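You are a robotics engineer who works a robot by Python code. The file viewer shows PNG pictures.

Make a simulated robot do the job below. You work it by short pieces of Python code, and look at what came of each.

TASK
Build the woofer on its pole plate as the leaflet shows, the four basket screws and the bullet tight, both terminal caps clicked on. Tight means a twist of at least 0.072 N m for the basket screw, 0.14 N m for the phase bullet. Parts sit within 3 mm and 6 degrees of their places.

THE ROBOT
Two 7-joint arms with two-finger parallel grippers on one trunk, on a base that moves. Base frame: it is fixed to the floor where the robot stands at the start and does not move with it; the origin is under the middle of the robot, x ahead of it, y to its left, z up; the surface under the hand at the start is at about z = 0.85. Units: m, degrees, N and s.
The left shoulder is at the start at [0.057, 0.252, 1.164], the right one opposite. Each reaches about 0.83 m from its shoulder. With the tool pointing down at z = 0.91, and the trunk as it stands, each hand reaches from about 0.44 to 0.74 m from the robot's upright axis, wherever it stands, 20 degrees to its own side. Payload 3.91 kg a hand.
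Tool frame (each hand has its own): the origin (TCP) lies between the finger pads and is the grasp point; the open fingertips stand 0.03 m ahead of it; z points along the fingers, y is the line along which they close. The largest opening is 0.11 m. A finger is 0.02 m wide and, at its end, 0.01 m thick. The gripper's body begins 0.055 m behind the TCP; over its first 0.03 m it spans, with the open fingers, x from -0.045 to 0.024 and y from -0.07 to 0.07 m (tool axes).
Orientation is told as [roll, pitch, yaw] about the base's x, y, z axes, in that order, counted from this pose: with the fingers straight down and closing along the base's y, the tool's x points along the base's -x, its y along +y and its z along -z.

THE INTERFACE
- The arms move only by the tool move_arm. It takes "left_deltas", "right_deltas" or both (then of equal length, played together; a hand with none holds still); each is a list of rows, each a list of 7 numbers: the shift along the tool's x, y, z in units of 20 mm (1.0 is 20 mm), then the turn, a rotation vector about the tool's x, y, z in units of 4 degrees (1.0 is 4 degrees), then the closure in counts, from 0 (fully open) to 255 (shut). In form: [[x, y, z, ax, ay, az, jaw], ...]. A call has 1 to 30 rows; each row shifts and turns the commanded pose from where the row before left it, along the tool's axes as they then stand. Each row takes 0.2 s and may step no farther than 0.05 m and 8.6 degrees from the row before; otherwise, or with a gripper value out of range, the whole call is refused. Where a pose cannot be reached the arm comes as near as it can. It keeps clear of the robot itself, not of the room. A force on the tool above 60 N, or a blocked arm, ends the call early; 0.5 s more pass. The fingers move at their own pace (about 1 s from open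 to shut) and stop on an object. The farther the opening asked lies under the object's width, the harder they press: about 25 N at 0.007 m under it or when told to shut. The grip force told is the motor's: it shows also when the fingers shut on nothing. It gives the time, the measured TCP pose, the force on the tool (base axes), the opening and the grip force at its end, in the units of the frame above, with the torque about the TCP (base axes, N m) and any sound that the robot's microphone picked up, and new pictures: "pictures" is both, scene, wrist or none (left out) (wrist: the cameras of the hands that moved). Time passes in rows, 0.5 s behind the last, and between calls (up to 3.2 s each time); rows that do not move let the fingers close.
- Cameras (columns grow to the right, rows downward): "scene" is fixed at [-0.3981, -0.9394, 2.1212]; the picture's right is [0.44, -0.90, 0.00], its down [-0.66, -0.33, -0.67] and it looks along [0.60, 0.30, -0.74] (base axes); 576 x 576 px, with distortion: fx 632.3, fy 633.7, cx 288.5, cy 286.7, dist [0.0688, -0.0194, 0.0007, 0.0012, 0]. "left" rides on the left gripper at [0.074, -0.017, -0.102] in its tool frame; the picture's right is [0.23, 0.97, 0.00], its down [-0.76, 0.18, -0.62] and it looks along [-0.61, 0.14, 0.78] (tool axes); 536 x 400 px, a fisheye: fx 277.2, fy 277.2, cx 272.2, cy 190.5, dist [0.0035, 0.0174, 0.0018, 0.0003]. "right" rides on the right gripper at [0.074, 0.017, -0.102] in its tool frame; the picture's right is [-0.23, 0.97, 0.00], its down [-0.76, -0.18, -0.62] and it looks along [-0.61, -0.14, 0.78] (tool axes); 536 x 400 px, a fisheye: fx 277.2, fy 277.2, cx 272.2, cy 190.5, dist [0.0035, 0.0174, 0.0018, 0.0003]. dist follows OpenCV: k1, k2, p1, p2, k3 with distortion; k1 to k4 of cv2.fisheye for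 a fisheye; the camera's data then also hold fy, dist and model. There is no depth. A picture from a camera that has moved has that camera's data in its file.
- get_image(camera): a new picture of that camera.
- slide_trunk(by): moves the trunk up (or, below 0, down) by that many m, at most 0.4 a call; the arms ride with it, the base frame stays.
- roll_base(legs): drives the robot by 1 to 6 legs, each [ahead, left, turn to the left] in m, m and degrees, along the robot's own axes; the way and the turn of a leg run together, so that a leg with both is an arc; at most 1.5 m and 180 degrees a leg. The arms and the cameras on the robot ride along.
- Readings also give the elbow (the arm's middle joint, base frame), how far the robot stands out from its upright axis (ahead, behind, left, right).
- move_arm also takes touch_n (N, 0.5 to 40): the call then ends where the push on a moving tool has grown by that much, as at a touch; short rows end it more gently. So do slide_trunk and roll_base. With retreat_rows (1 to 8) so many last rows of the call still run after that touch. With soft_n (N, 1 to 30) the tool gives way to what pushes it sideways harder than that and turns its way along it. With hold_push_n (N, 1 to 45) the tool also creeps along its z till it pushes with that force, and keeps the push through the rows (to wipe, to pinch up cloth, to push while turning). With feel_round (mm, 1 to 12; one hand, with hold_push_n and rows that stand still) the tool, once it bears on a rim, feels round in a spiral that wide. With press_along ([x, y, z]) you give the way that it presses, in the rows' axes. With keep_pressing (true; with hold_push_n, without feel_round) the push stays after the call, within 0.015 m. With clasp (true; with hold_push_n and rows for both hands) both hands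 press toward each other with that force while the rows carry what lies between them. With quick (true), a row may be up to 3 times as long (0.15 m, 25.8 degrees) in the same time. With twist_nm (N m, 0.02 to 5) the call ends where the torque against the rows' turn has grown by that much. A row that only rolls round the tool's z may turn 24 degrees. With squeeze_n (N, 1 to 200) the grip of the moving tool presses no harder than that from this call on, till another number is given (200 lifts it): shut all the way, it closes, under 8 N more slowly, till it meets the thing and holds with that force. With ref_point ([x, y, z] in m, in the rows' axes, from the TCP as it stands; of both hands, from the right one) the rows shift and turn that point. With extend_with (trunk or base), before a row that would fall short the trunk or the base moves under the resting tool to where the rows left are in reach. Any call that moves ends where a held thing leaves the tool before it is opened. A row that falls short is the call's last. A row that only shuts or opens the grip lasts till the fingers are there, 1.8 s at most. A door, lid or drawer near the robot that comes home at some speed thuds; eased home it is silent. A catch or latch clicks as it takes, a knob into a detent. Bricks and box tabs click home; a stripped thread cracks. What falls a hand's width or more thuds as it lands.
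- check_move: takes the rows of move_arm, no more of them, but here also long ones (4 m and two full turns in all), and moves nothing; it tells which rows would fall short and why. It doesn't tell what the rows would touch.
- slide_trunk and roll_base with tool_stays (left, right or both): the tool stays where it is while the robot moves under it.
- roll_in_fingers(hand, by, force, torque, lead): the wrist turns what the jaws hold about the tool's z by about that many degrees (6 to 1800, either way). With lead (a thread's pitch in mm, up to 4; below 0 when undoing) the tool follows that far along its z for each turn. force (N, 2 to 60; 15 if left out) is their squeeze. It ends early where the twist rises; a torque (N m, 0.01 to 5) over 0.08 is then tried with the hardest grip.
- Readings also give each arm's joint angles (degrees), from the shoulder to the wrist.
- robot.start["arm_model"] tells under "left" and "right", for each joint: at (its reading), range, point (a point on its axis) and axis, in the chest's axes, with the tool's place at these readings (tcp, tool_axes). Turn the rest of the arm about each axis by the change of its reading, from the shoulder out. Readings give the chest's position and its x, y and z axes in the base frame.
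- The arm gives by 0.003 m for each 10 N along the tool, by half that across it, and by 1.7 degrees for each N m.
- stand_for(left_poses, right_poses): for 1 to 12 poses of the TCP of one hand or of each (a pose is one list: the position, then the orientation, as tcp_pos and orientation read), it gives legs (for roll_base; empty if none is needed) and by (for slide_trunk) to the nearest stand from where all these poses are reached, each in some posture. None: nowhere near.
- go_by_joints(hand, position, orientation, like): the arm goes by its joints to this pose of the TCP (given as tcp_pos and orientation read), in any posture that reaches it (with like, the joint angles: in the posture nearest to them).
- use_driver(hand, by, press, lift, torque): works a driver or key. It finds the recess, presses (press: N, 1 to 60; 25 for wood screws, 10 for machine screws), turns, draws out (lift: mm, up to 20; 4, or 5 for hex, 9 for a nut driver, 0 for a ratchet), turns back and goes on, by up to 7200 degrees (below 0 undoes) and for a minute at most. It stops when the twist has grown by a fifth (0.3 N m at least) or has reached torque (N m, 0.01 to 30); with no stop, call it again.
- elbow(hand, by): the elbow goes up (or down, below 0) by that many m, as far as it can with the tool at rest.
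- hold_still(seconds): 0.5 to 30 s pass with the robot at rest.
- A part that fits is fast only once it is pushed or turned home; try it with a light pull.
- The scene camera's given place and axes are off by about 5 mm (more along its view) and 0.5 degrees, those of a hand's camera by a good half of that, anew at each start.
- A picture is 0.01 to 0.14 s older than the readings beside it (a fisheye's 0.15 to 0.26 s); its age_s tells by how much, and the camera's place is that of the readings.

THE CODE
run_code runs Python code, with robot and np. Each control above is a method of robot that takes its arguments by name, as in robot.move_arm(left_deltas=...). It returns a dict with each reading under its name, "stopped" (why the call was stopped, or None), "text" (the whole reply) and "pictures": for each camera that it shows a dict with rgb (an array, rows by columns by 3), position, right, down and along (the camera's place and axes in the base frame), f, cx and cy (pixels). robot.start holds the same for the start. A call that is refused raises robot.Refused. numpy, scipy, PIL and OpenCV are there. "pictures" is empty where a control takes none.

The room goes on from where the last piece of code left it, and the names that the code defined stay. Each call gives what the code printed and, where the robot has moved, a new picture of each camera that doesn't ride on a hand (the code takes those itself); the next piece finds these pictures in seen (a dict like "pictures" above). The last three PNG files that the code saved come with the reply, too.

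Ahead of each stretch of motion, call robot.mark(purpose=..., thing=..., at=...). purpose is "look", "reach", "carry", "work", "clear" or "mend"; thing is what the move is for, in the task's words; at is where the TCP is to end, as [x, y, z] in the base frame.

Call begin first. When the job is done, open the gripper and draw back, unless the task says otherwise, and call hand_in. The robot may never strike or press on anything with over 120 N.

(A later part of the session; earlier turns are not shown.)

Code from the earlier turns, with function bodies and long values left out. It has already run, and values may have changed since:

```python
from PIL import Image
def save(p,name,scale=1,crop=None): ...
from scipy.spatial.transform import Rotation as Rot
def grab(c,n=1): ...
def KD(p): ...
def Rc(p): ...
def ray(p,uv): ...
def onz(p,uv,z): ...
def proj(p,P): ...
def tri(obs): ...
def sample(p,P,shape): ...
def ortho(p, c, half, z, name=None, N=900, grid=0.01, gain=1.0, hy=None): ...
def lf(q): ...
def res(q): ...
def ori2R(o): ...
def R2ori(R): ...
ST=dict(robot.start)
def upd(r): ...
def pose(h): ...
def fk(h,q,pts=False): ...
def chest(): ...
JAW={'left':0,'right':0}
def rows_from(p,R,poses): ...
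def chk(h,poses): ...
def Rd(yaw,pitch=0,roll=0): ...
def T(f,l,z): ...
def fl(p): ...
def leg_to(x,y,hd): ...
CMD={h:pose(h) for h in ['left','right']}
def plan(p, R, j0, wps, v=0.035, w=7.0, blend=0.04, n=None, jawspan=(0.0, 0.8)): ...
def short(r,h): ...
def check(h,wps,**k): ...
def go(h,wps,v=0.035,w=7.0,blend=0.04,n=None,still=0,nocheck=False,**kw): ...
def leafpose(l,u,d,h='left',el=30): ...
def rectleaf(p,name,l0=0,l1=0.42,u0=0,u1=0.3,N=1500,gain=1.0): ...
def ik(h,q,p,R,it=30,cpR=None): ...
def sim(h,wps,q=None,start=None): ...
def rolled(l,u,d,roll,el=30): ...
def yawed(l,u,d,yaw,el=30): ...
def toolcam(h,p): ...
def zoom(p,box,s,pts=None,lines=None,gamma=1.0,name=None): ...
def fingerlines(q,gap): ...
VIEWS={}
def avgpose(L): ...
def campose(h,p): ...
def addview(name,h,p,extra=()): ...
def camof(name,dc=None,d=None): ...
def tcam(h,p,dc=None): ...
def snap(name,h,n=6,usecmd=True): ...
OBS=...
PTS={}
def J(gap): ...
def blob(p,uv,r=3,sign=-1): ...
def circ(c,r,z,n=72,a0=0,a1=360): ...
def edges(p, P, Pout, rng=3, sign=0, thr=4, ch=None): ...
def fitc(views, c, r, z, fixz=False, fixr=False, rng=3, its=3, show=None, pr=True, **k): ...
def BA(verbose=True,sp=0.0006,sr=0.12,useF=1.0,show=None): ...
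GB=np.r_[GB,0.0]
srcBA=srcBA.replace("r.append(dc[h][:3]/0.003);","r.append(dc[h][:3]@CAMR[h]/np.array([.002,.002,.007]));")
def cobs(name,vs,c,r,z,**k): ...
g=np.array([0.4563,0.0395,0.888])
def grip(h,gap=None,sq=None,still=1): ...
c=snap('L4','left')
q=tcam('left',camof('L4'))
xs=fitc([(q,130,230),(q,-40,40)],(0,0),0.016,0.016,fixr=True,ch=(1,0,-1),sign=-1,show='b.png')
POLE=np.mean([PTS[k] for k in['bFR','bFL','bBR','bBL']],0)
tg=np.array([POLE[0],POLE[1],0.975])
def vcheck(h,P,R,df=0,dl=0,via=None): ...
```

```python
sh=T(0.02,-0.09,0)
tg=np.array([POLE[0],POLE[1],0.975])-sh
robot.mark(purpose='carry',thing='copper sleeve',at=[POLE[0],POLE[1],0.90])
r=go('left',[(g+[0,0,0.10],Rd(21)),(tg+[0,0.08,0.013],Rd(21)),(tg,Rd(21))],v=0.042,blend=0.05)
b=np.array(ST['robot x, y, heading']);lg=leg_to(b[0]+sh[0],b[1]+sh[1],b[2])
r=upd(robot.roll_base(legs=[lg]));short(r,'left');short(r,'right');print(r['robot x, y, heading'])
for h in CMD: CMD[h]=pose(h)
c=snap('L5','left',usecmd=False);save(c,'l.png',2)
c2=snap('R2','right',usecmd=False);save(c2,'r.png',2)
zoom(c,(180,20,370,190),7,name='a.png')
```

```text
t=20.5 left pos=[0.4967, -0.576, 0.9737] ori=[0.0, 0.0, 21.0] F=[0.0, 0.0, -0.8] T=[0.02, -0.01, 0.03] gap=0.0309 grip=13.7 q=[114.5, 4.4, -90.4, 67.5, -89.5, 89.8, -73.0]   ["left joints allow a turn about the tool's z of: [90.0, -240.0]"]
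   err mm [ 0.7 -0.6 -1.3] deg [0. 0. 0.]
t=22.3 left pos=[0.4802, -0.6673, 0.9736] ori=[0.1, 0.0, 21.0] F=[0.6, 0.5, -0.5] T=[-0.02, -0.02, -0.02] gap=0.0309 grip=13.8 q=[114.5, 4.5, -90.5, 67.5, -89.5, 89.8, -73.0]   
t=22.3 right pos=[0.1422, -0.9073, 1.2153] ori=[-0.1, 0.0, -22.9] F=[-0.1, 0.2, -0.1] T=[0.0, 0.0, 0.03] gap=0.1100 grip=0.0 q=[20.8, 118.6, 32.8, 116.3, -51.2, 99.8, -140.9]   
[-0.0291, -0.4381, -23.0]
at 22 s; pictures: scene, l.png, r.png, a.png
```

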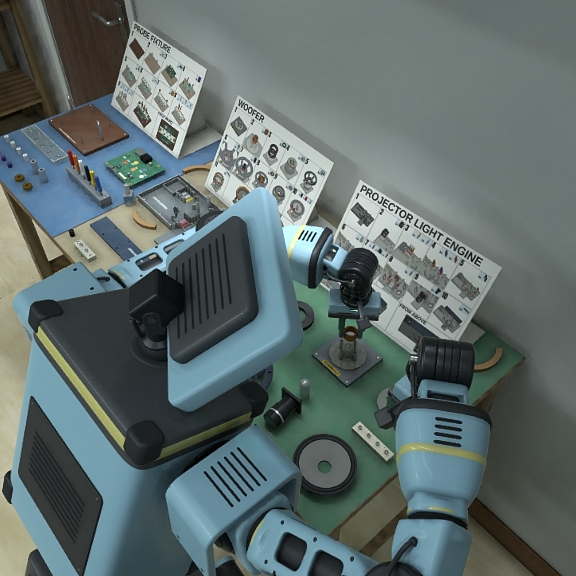

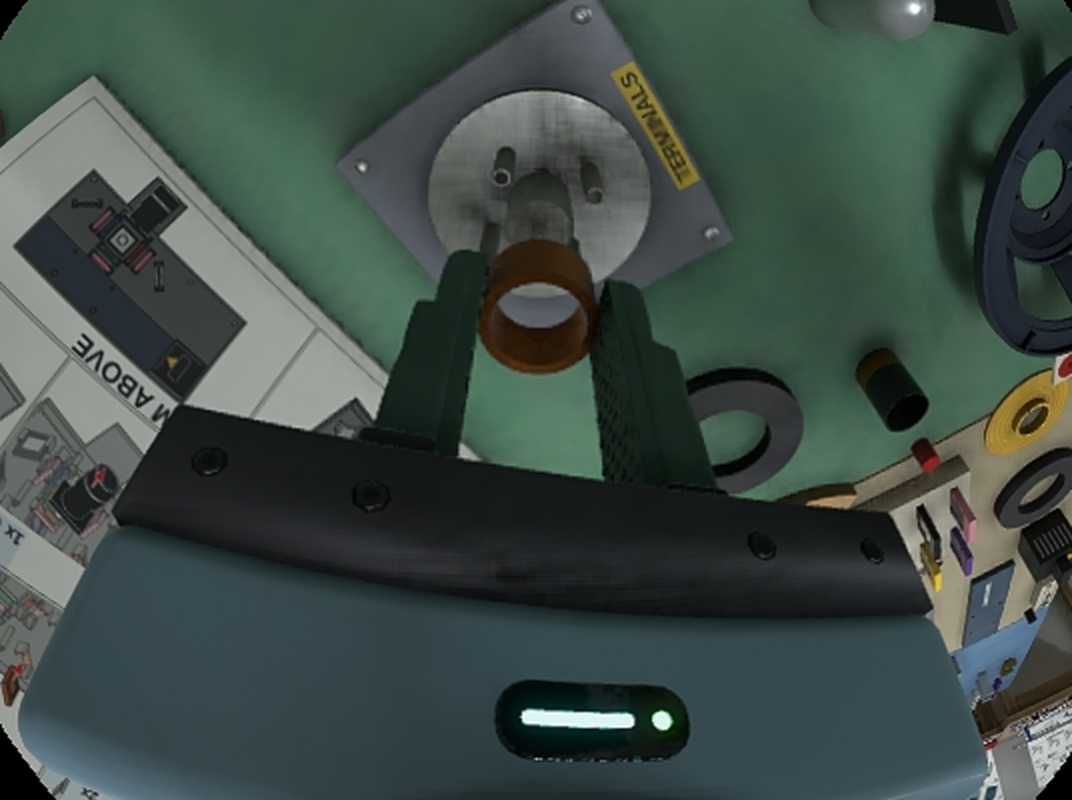

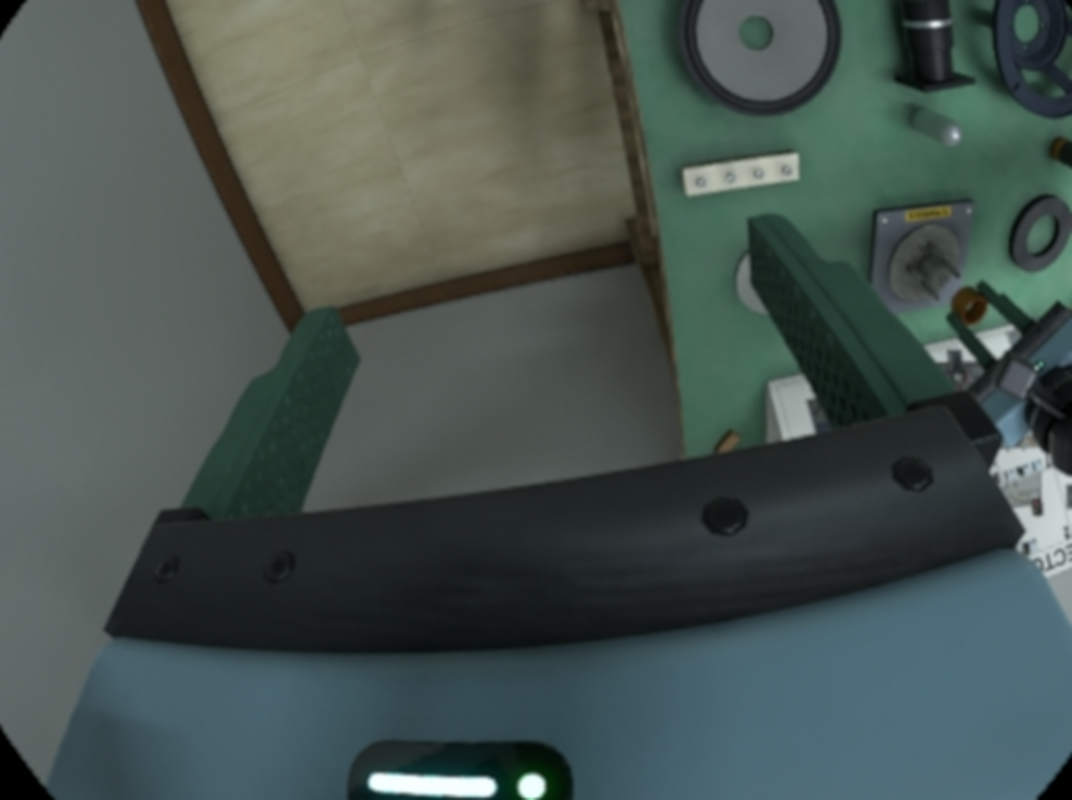

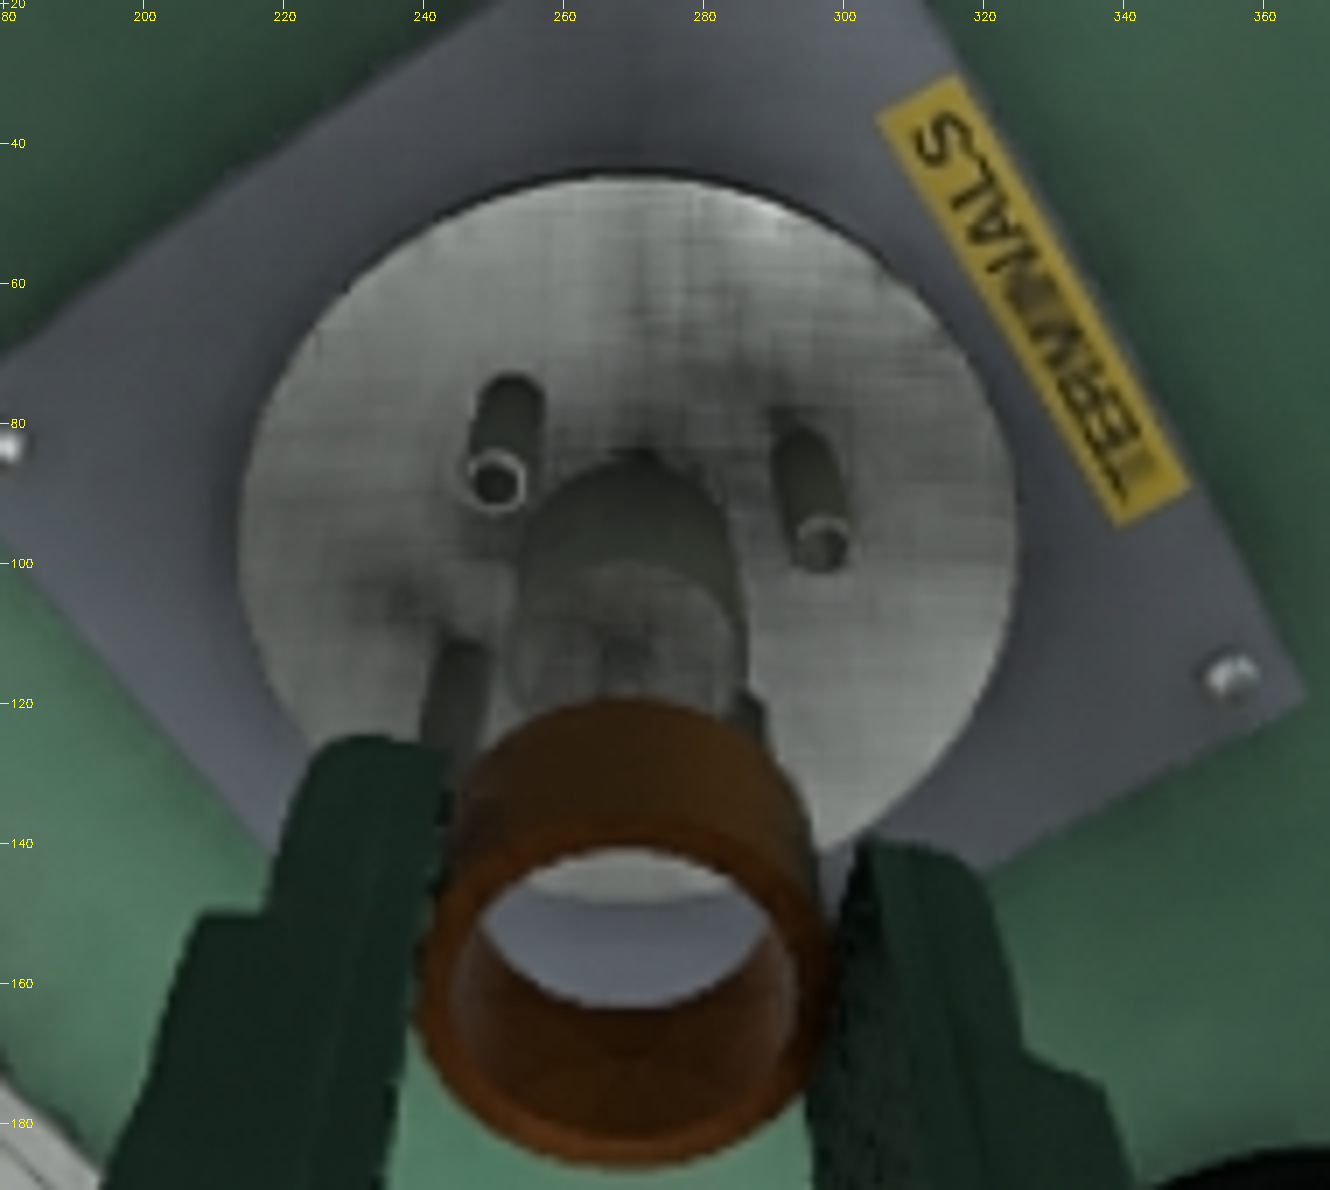

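```python
R2=camof('R2');L5=camof('L5')
OBS['pR']['L5']=(250.1,88.5);OBS['pF']['L5']=(296.8,97.5)
OBS['bFL']['L5']=(355.2,115.9);OBS['bFR']['L5']=(290.8,7.0);OBS['bBR']['L5']=(179.8,83.3)
for k in['s1','s2','s3','s4']: print(k,proj(R2,PTS[k]))
for k in['bFR','bFL','bBR','bBL']: print(k,proj(R2,PTS[k]),proj(L5,PTS[k]))
a=zoom(R2,(330,65,500,170),8);Image.fromarray(a).save('a.png')
x=fitc([(L5,90,310)],POLE,0.045,0.862,fixz=True,sign=-1,show='b.png',rng=4)
x=fitc([(L5,90,310),camof('L1'),camof('sc0')],x,x[2],0.862,sign=-1,show='c.png')
```

```text
s1 [[393.7895  84.4426]]
s2 [[379.6348  86.3199]]
s3 [[365.3715  88.4483]]
s4 [[350.9659  90.8467]]
bFR [[442.678  109.7895]] [[292.4987   8.1296]]
bFL [[484.3521 104.7936]] [[355.7132 116.9509]]
bBR [[438.0193 155.1006]] [[182.5664  83.8487]]
bBL [[476.902  148.3314]] [[255.5568 171.6076]]
circle c=(0.4813,-0.6673) r=0.0456 z=0.8620 n=[55] medres=0.08
circle c=(0.4806,-0.6677) r=0.0450 z=0.8647 n=[55, 52, 53] medres=0.24
at 22 s; pictures: a.png, b.png, c.png
```

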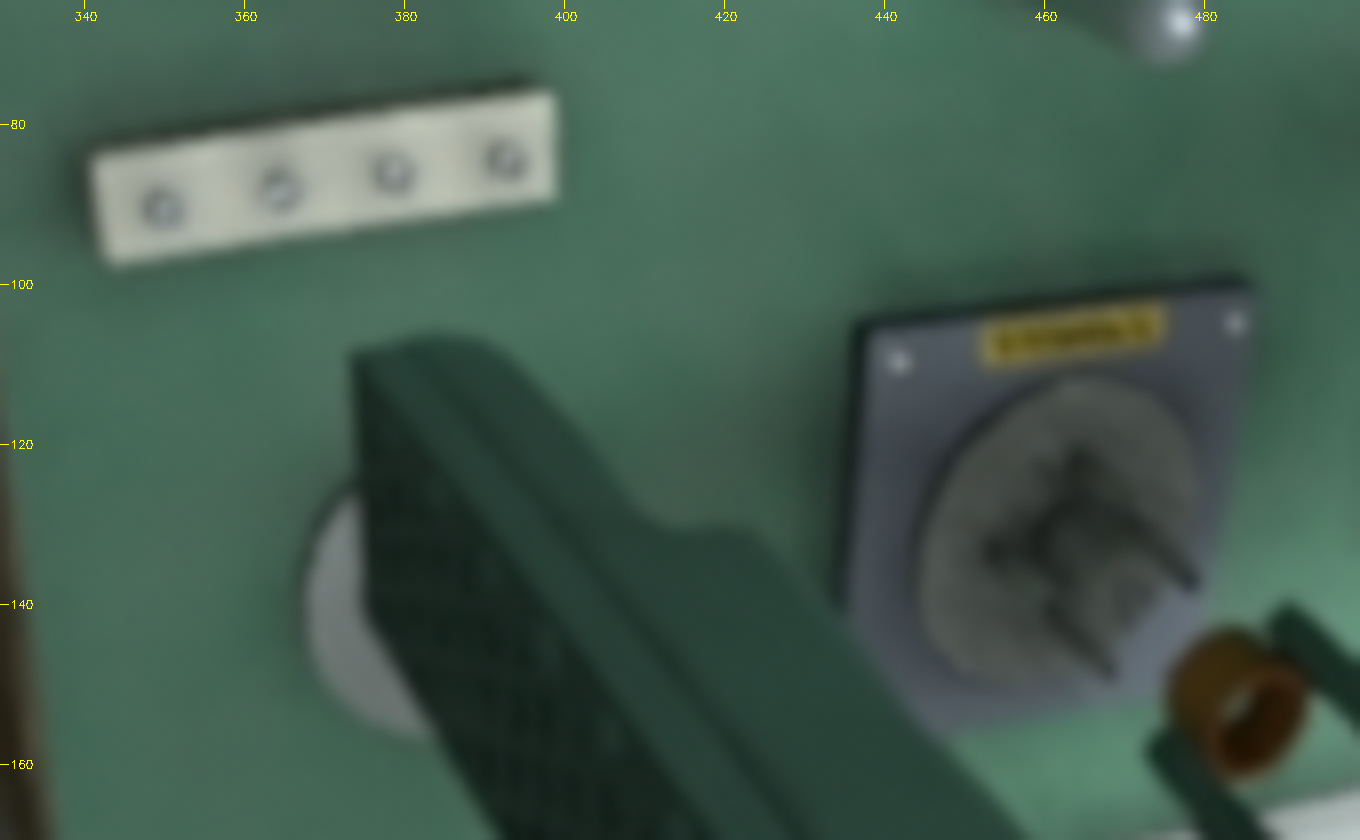

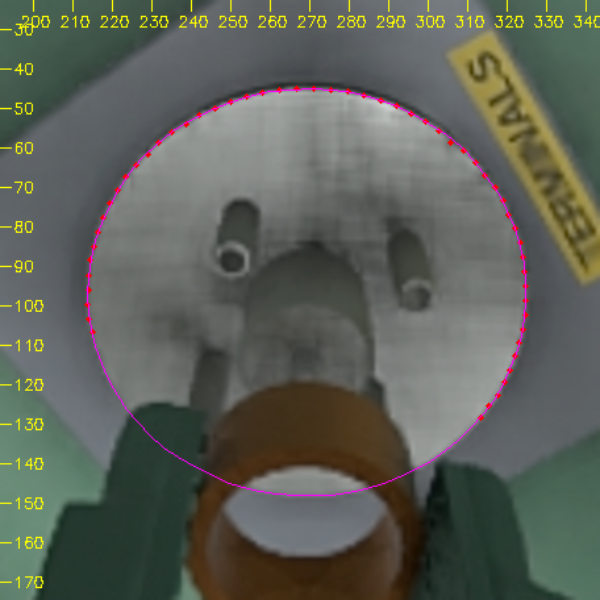

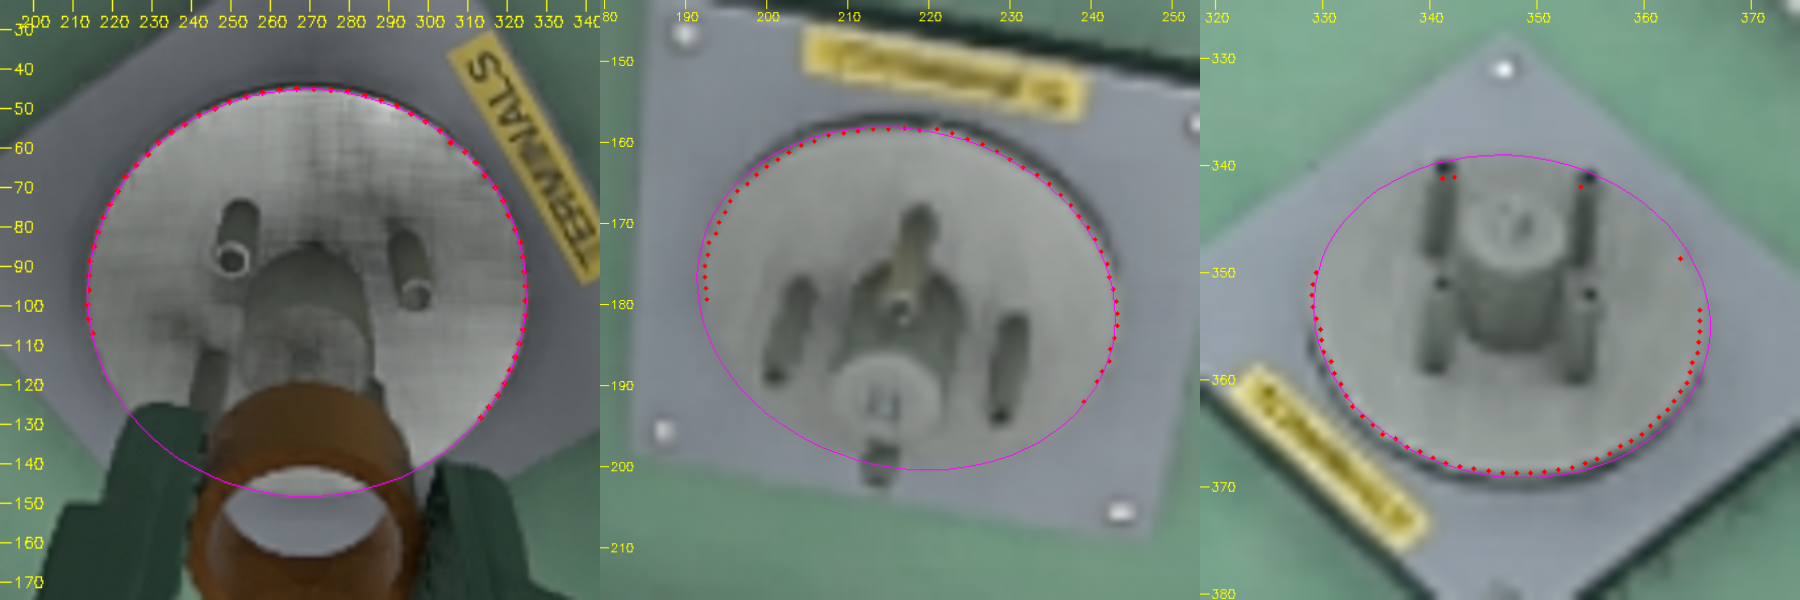

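```python
OBS['bFR']['R2']=(441.7,109.5);OBS['bFL']['R2']=(483.8,104.7)
for k,uv in zip(['s1','s2','s3','s4'],[(392.6,84.5),(378.6,86.2),(364.3,88.2),(349.8,90.5)]): OBS[k]['R2']=uv
BA(show=['b','p','s','t'])
L5=camof('L5')
x=fitc([(L5,90,310),(L5,5,30)],POLE,0.045,0.863,fixr=True,sign=-1)
xp=fitc([(L5,130,270)],x,0.012,0.898,fixr=True,sign=-1,thr=2,show='a.png')
q=tcam('left',L5)
xs=fitc([(q,130,230)],(-.002,0),0.016,0.019,fixr=True,fixz=True,sign=1)
xi=fitc([(q,-50,50)],xs,0.0127,0.019,fixz=True,fixr=True,sign=-1)
xb=fitc([(q,-50,50)],xs,0.016,0.04,fixr=True,ch=(1,0,-1),sign=-1)
xb=fitc([(q,130,230)],xs,0.0127,0.039,fixr=True,fixz=True,sign=-1,show='b.png')
print(VIEWS['L5']['pose'][0]+VIEWS['L5']['d'][:3],CMD['left'][0])
```

```text
left [ 0.58  0.3  -1.27] [-0.34  0.18  0.17] +- [0.5  0.25 1.57] [0.07 0.12 0.09]
right [-5.72  0.63  6.47] [ 0.11 -0.18 -0.01] +- [0.46 0.23 1.56] [0.06 0.11 0.08]
scene [-7.32 -5.45  2.86] [-0.05  0.07 -0.08] +- [4.53 3.9  5.08] [0.14 0.22 0.1 ]
gb [ 0.0235  0.0458 -0.0638  0.0234  0.0252 -0.0638 -0.0463  0.0003  0.0021] cost 27.1
{'L1': 0.17, 'sc0': 0.14, 'R0': 0.12, 'L5': 0.12, 'R2': 0.09, 'R1': 0.13, 'L2': 0.1, 'L0': 0.22, 'L3': 0.07, 'leftbolt': 0.11, 'leftfc': 0.35, 'rightbolt': 0.12, 'rightfc': 0.3}
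bFR [ 0.4105 -0.6954  0.8582] [0.7 0.5 1.9]
bFL [ 0.4512 -0.5973  0.859 ] [0.8 0.6 1.9]
bBR [ 0.5093 -0.7374  0.8573] [1.1 0.7 2.3]
bBL [ 0.5502 -0.6384  0.8579] [1.9 0.7 2.9]
pF [ 0.4597 -0.6585  0.8944] [0.8 0.6 2.1]
pR [ 0.4719 -0.6888  0.8942] [0.8 0.5 2. ]
pL [ 0.4902 -0.646   0.8944] [1.5 0.7 2.6]
s1 [ 0.3072 -0.7698  0.8662] [0.8 0.6 2. ]
s2 [ 0.2967 -0.7942  0.8665] [0.8 0.6 2. ]
s3 [ 0.2866 -0.8183  0.8666] [0.8 0.6 2. ]
s4 [ 0.2767 -0.8423  0.8669] [0.8 0.6 2.1]
tF [ 0.387  -0.8162  0.8538] [1.  0.7 2.2]
tL [ 0.4132 -0.7969  0.8535] [1.1 0.7 2.2]
tB [ 0.4332 -0.823   0.8527] [1.1 0.8 2.3]
tR [ 0.4073 -0.8425  0.8527] [1.1 0.8 2.3]
sleeve [0.4567 0.0396 0.8718] [1.1 0.9 2.8]
circle c=(0.4809,-0.6672) r=0.0450 z=0.8641 n=[55, 4] medres=0.08
circle c=(0.4850,-0.6649) r=0.0120 z=0.8835 n=[29] medres=0.20
circle c=(-0.0025,0.0001) r=0.0160 z=0.0190 n=[25] medres=0.05
circle c=(-0.0023,0.0001) r=0.0127 z=0.0190 n=[25] medres=0.11
circle c=(-0.0056,0.0008) r=0.0160 z=0.0462 n=[25] medres=0.10
circle c=(-0.0033,0.0002) r=0.0127 z=0.0390 n=[25] medres=0.10
[ 0.4802 -0.6673  0.9742] [ 0.4802 -0.6673  0.9736]
at 22 s; pictures: a.png, b.png
```

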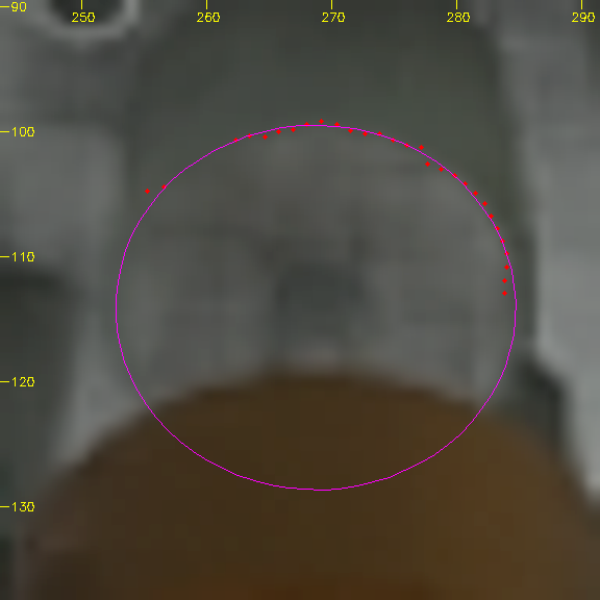

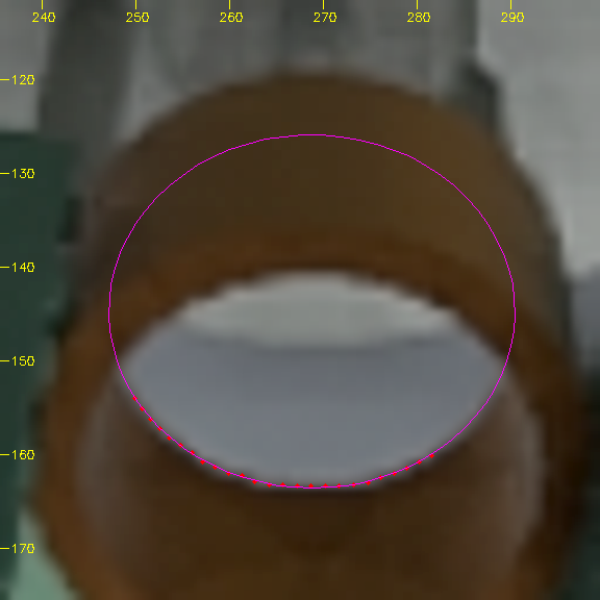

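```python
POLE=np.array([0.4809,-0.6672,0.864])
r=go('left',[(np.array([0.4794,-0.6678,0.939]),Rd(21))],v=0.015,still=1)
c=snap('L6','left')
zoom(c,(200,50,350,200),8,name='a.png',gamma=1.5)
x=fitc([(c,100,300)],POLE,0.045,0.864,fixr=True,sign=-1)
```

```text
t=23.3 left pos=[0.481, -0.6672, 0.9386] ori=[0.1, 0.0, 21.0] F=[-0.3, -0.3, -0.1] T=[0.0, 0.0, 0.0] gap=0.0309 grip=13.4 q=[111.4, 4.1, -92.1, 66.7, -91.5, 86.9, -73.3]   ["left joints allow a turn about the tool's z of: [90.0, -240.0]"]
   err mm [ 1.6  0.6 -0.4] deg [ 0.09  0.04 -0.  ]
circle c=(0.4821,-0.6658) r=0.0450 z=0.8613 n=[50] medres=0.12
at 23 s; pictures: scene, a.png
```

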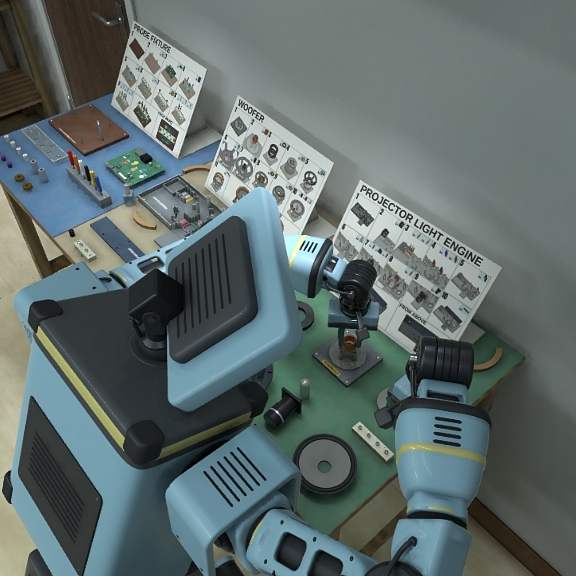

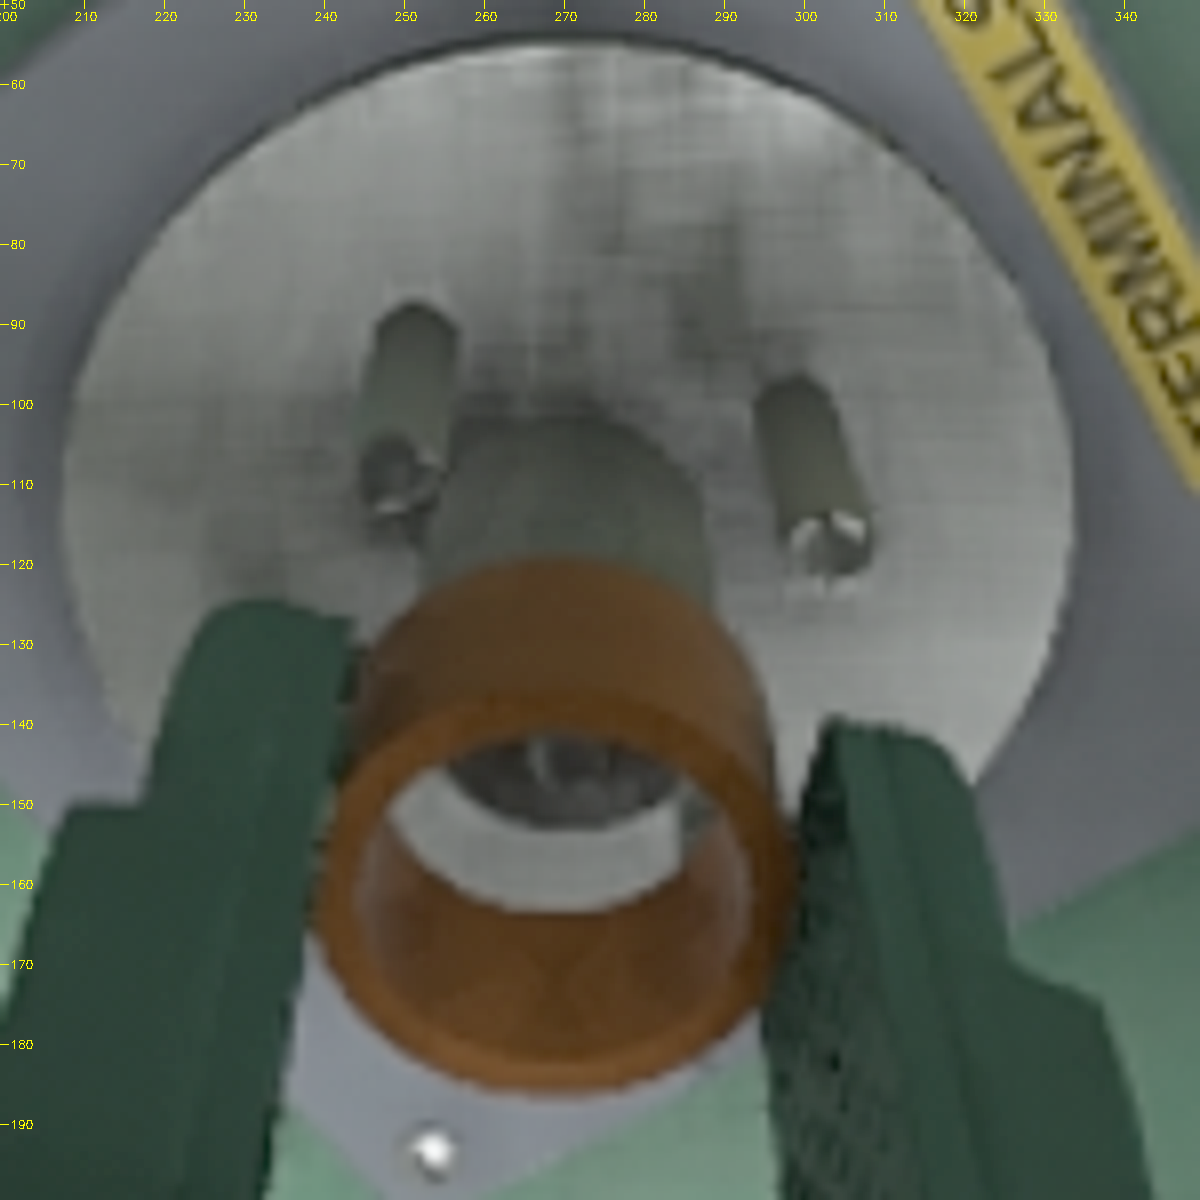

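```python
OBS['pR']['L6']=(249.5,108.8);OBS['pF']['L6']=(303.1,118.0);OBS['bBL']['L6']=(253.5,193.6)
CIR={}
def addcirc(name,x,views,rng=2,**k):
    C=CIR.setdefault(name,dict(x=np.array(x,float),e={}))
    for v in views:
        v,a0,a1=v if isinstance(v,tuple) else (v,0,355);n=max(8,int((a1-a0)/8))
        e=edges(camof(v),circ(x,x[2],x[3],n,a0,a1),circ(x,x[2]*1.05,x[3],n,a0,a1),rng=rng,**k)
        C['e'][v]=np.r_[C['e'][v],e] if v in C['e'] else e
srcBA2=srcBA.replace("vs=sorted({v for k in names for v in OBS[k] if VIEWS[v]['h']!='scene'})","cn=list(CIR);vs=sorted({v for v in [v for k in names for v in OBS[k]]+[v for k in cn for v in CIR[k]['e']] if VIEWS[v]['h']!='scene'})")
srcBA2=srcBA2.replace("NG=len(GB);O=18+NG","NG=len(GB);O=18+NG+4*len(cn)").replace("DC['scene'],GB,","DC['scene'],GB,np.concatenate([CIR[k]['x'] for k in cn]),").replace("gb=x[18:O]","gb=x[18:18+NG]")
srcBA2=srcBA2.replace("        for h in['left','right']:\n            c=tcam","""        for i,k in enumerate(cn):
            y=x[18+NG+4*i:22+NG+4*i]
            for v,e in CIR[k]['e'].items():
                c=camof(v,dc[VIEWS[v]['h']],d.get(v,np.zeros(6)));Q=np.atleast_2d(onz(c,e,y[3]))
                e=(np.hypot(Q[:,0]-y[0],Q[:,1]-y[1])-y[2])/np.linalg.norm(Q-c['position'],axis=1)*c['f'];r.append(e/0.4);D[k+v]=e
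        for h in['left','right']:
            c=tcam""")
srcBA2=srcBA2.replace("    for k,p in zip(names,P): PTS[k]=p\n","    for k,p in zip(names,P): PTS[k]=p\n    for i,k in enumerate(cn): CIR[k]['x']=o.x[18+NG+4*i:22+NG+4*i];print(k,CIR[k]['x'])\n")
exec(srcBA2)
addcirc('back',[0.4809,-0.6672,0.045,0.864],[('L5',90,310),('L5',5,30),('L6',105,295),('L1',70,250)],sign=-1,rng=3)
BA(show=['b','p'])
def vpose(n):
    v=VIEWS[n];return v['pose'][0]+v['d'][:3],Rot.from_rotvec(v['d'][3:]).as_matrix()@v['pose'][1]
p,R=vpose('L6');print(p,(np.r_[CIR['back']['x'][:2],0.9]-p)@R)
c=camof('L6');xb=CIR['back']['x']
xp=fitc([(c,-20,60)],xb,0.012,0.894,fixr=True,fixz=True,sign=1,show='a.png')
xp=fitc([(c,150,280)],xb,0.012,xb[3],fixz=True,sign=1,show='b.png')
```

```text
back [ 0.4808 -0.667   0.0446  0.8645]
left [ 0.69  0.23 -1.49] [-0.36  0.19  0.16] +- [0.49 0.25 1.57] [0.07 0.12 0.08]
right [-5.61  0.66  6.28] [ 0.1  -0.17 -0.02] +- [0.45 0.23 1.56] [0.06 0.11 0.08]
scene [-7.71 -5.2   2.58] [-0.05  0.05 -0.08] +- [4.47 3.84 5.  ] [0.14 0.21 0.1 ]
gb [ 0.0235  0.0459 -0.0639  0.0234  0.0252 -0.0639 -0.0445  0.0003  0.0022] cost 46.1
{'L1': 0.21, 'sc0': 0.14, 'R0': 0.12, 'L5': 0.19, 'R2': 0.11, 'R1': 0.11, 'L6': 0.29, 'L2': 0.1, 'L0': 0.22, 'L3': 0.07, 'backL5': 0.17, 'backL6': 0.15, 'backL1': 0.2, 'leftbolt': 0.11, 'leftfc': 0.35, 'rightbolt': 0.12, 'rightfc': 0.29}
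bFR [ 0.4108 -0.695   0.8577] [0.6 0.5 1.9]
bFL [ 0.4515 -0.5971  0.8585] [0.7 0.6 1.9]
bBR [ 0.5092 -0.7368  0.8573] [0.9 0.6 2.3]
bBL [ 0.5505 -0.6381  0.8572] [1.1 0.6 2.2]
pF [ 0.4598 -0.6582  0.8937] [0.7 0.6 2.1]
pR [ 0.4717 -0.6881  0.8948] [0.7 0.5 2. ]
pL [ 0.4903 -0.6457  0.8942] [1.4 0.7 2.5]
[ 0.4798 -0.6686  0.9405] [-0.0016  0.001   0.0405]
circle c=(0.4804,-0.6673) r=0.0120 z=0.8940 n=[20] medres=0.12
circle c=(0.4816,-0.6672) r=0.0133 z=0.8645 n=[19] medres=0.19
at 23 s; pictures: a.png, b.png
```

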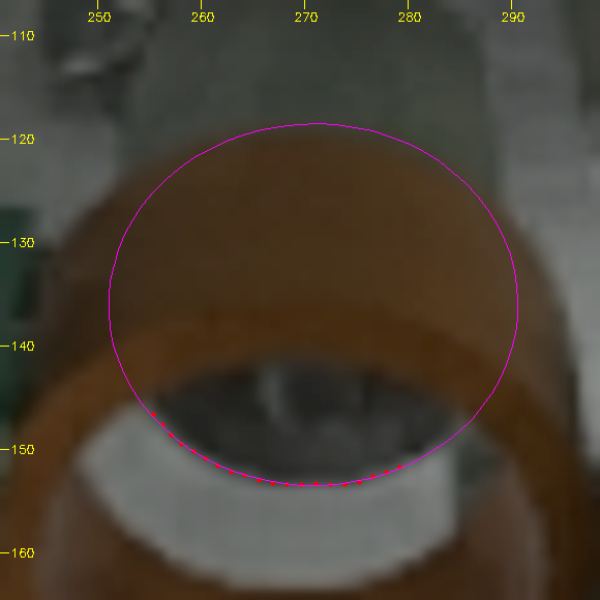

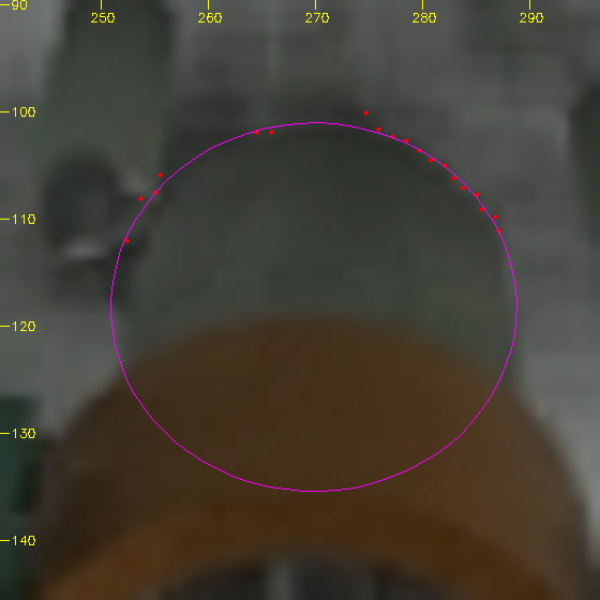

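```python
p,R=CMD['left'];p1=p+R@np.array([0.0002,0.0009,0.004]);p2=p1.copy();p2[2]=0.897
r=go('left',[(p1,R),(p2,R)],v=0.004,blend=0.002,touch_n=4)
c=snap('L7','left',usecmd=False)
zoom(c,(200,70,350,220),7,name='a.png',gamma=1.5)
```

```text
t=26.3 left pos=[0.4793, -0.6652, 0.9054] ori=[0.0, 0.0, 21.0] F=[-0.2, 0.7, 0.2] T=[-0.01, -0.02, 0.0] gap=0.0309 grip=13.7 q=[108.5, 4.0, -93.7, 66.3, -93.5, 84.1, -73.4] | STOP: stopped in row 12 (left hand): the force on the tool changed by as much as was asked; the commanded pose now lies on the row's line, as far along as the tool got ["left joints allow a turn about the tool's z of: [90.0, -240.0]", "stopped in row 12 (left hand): the force on the tool changed by as much as was asked; the commanded pose now lies on the row's line, as far along as the tool got"]
   err mm [0.4 1.8 8.4] deg [ 0.  0. -0.]
at 26 s; pictures: scene, a.png
```

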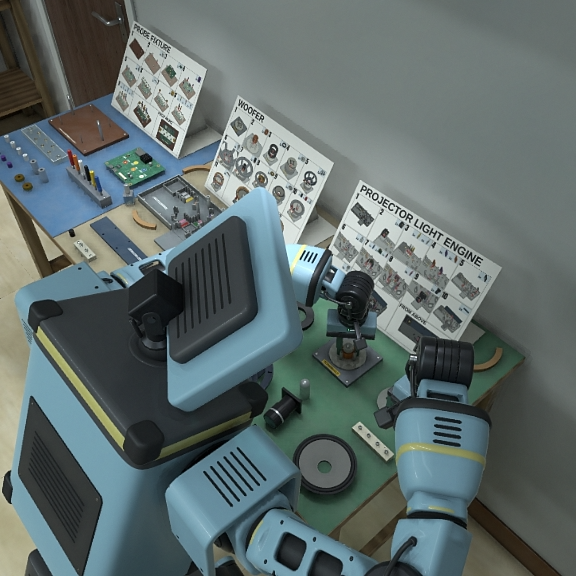

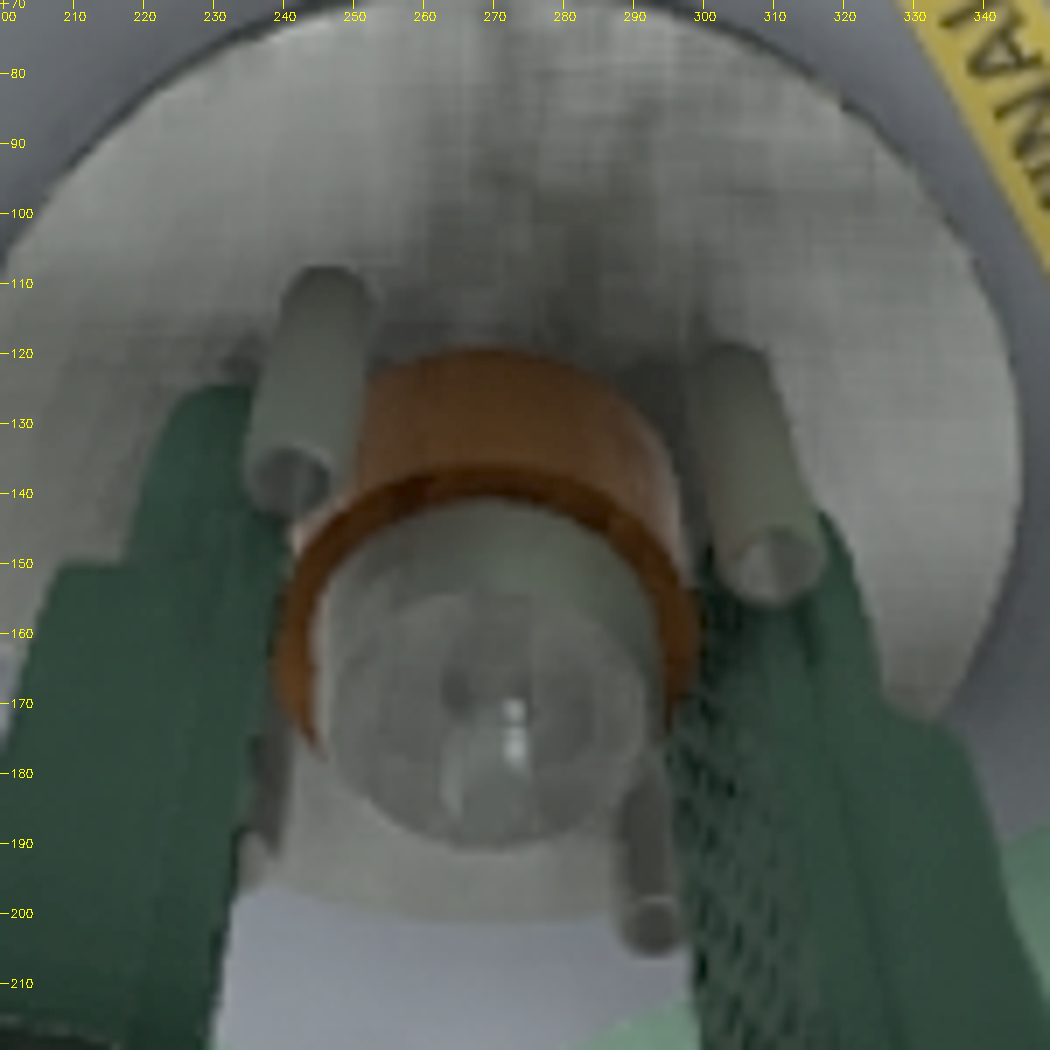

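```python
OBS['pR']['L7']=(241.0,138.4);OBS['pF']['L7']=(309.7,150.2);OBS['pL']['L7']=(292.6,202.0)
addcirc('back',CIR['back']['x'],[('L7',115,290)],sign=-1,rng=4)
addcirc('back',CIR['back']['x'],[('L7',10,35)],sign=0,rng=3)
BA(show=['p'])
p,R=vpose('L7');print(p,(np.r_[CIR['back']['x'][:2],CIR['back']['x'][3]]-p)@R)
L0,L1,R0_,sc0=[camof(k) for k in['L0','L1','R0','sc0']]
m2=fitc([L1,sc0,L0,R0_],(0.54,-0.497),0.029,0.862,sign=-1,ch=(-1,2,-1),rng=4,show='a.png')
m2o=fitc([L1,sc0,L0,R0_],m2,0.048,m2[3],sign=1,ch=(-1,2,-1),rng=3,show='b.png')
m1=fitc([L0,R0_,L1],(0.41,-0.17),0.048,0.862,sign=1,rng=4,show='c.png')
```

```text
back [ 0.4806 -0.6665  0.0445  0.8664]
left [ 0.99  0.21 -1.72] [-0.35  0.11  0.15] +- [0.48 0.25 1.56] [0.07 0.11 0.08]
right [-5.31  0.62  6.04] [ 0.08 -0.26 -0.04] +- [0.44 0.23 1.55] [0.06 0.1  0.08]
scene [-7.69 -4.23  1.91] [-0.08 -0.   -0.04] +- [4.44 3.78 4.94] [0.14 0.21 0.09]
gb [ 0.0237  0.0459 -0.0642  0.0237  0.0252 -0.0642 -0.0431  0.0002  0.0024] cost 57.5
{'L1': 0.21, 'sc0': 0.14, 'R0': 0.12, 'L5': 0.15, 'R2': 0.11, 'R1': 0.12, 'L6': 0.37, 'L7': 0.13, 'L2': 0.11, 'L0': 0.21, 'L3': 0.07, 'backL5': 0.16, 'backL6': 0.15, 'backL1': 0.21, 'backL7': 0.25, 'leftbolt': 0.11, 'leftfc': 0.36, 'rightbolt': 0.13, 'rightfc': 0.3}
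pF [ 0.4594 -0.6579  0.896 ] [0.6 0.5 2. ]
pR [ 0.4716 -0.6877  0.8965] [0.6 0.4 1.9]
pL [ 0.4897 -0.6453  0.896 ] [0.7 0.5 1.9]
[ 0.4795 -0.6669  0.9041] [-0.0012 -0.      0.0377]
circle c=(0.5405,-0.4968) r=0.0244 z=0.8557 n=[88, 88, 79, 88] medres=0.54
circle c=(0.5399,-0.4967) r=0.0497 z=0.8583 n=[85, 88, 64, 88] medres=0.48
circle c=(0.4182,-0.1677) r=0.0501 z=0.8553 n=[88, 88, 67] medres=0.39
at 26 s; pictures: c.png
```

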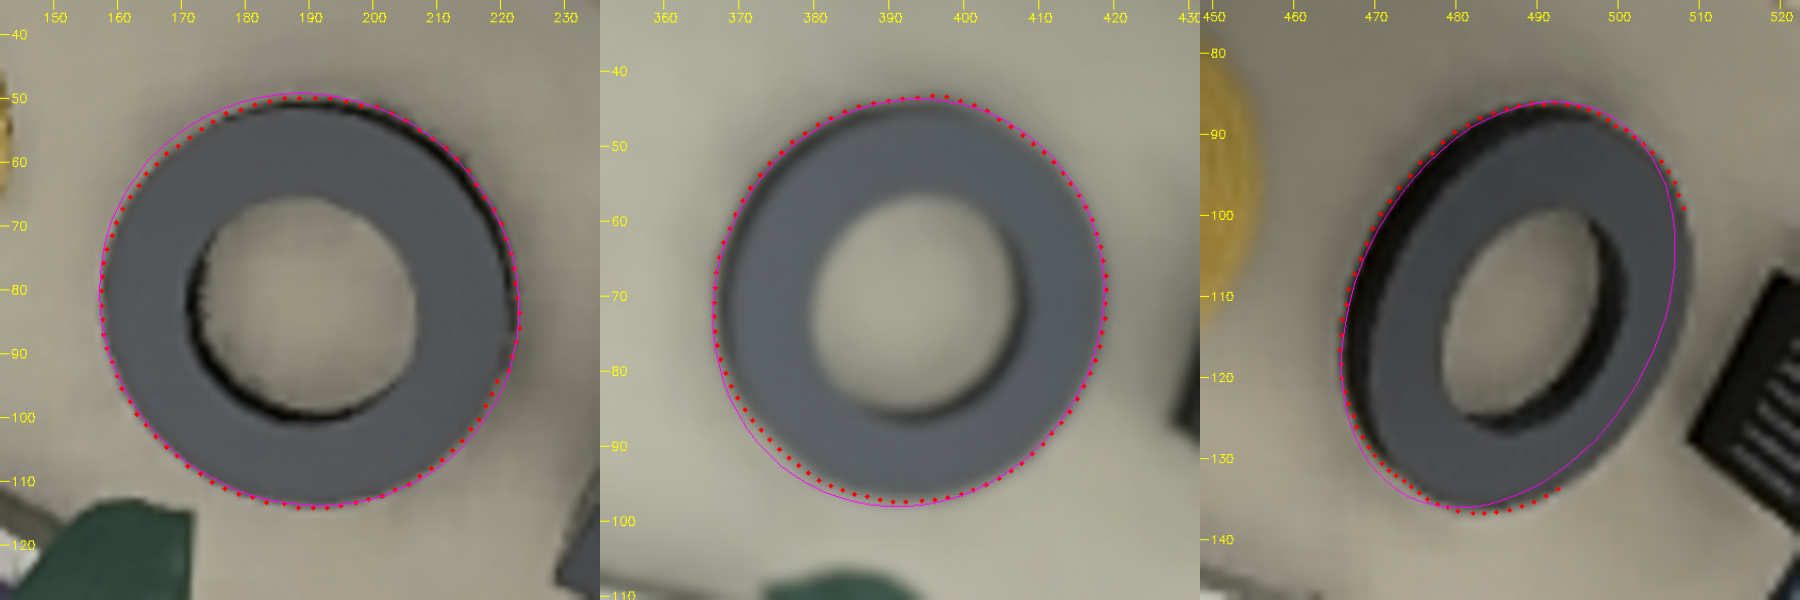

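```python
robot.mark(purpose='clear',thing='copper sleeve',at=[0.48,-0.667,0.96])
r=grip('left',gap=0.042,still=0)
p,R=CMD['left']
robot.mark(purpose='reach',thing='magnet ring',at=[0.54,-0.497,0.883])
r=go('left',[(p+[0,0,0.06],R),(np.array([0.525,-0.54,0.97]),Rd(-10),0),(np.array([0.54,-0.497,0.935]),Rd(-23),0)],v=0.03,still=2)
c=snap('L8','left');save(c,'l.png',2)
ortho(c,(0.54,-0.497),0.07,0.863,'a.png',N=800)
```

```text
t=26.8 left pos=[0.4793, -0.6652, 0.9054] ori=[0.0, 0.0, 21.0] F=[0.0, -0.7, 0.2] T=[-0.02, 0.02, -0.01] gap=0.0419 grip=0.0 q=[108.5, 4.0, -93.7, 66.4, -93.5, 84.1, -73.4]   ["left joints allow a turn about the tool's z of: [90.0, -240.0]", 'left_mean force: [-0.16, -0.05, 0.11]']
t=29.3 left pos=[0.5396, -0.497, 0.9346] ori=[-0.1, -0.2, -23.2] F=[-1.2, 0.1, 0.2] T=[-0.02, -0.02, -0.04] gap=0.1098 grip=0.2 q=[110.7, 32.9, -91.5, 89.6, -92.9, 86.4, -123.5]   ["left joints allow a turn about the tool's z of: [40.0, -290.0]", 'left_mean force: [0.07, -0.01, 0.06]']
   err mm [-0.4  0.  -0.4] deg [-0.17 -0.14 -0.2 ]
at 29 s; pictures: scene, l.png, a.png
```

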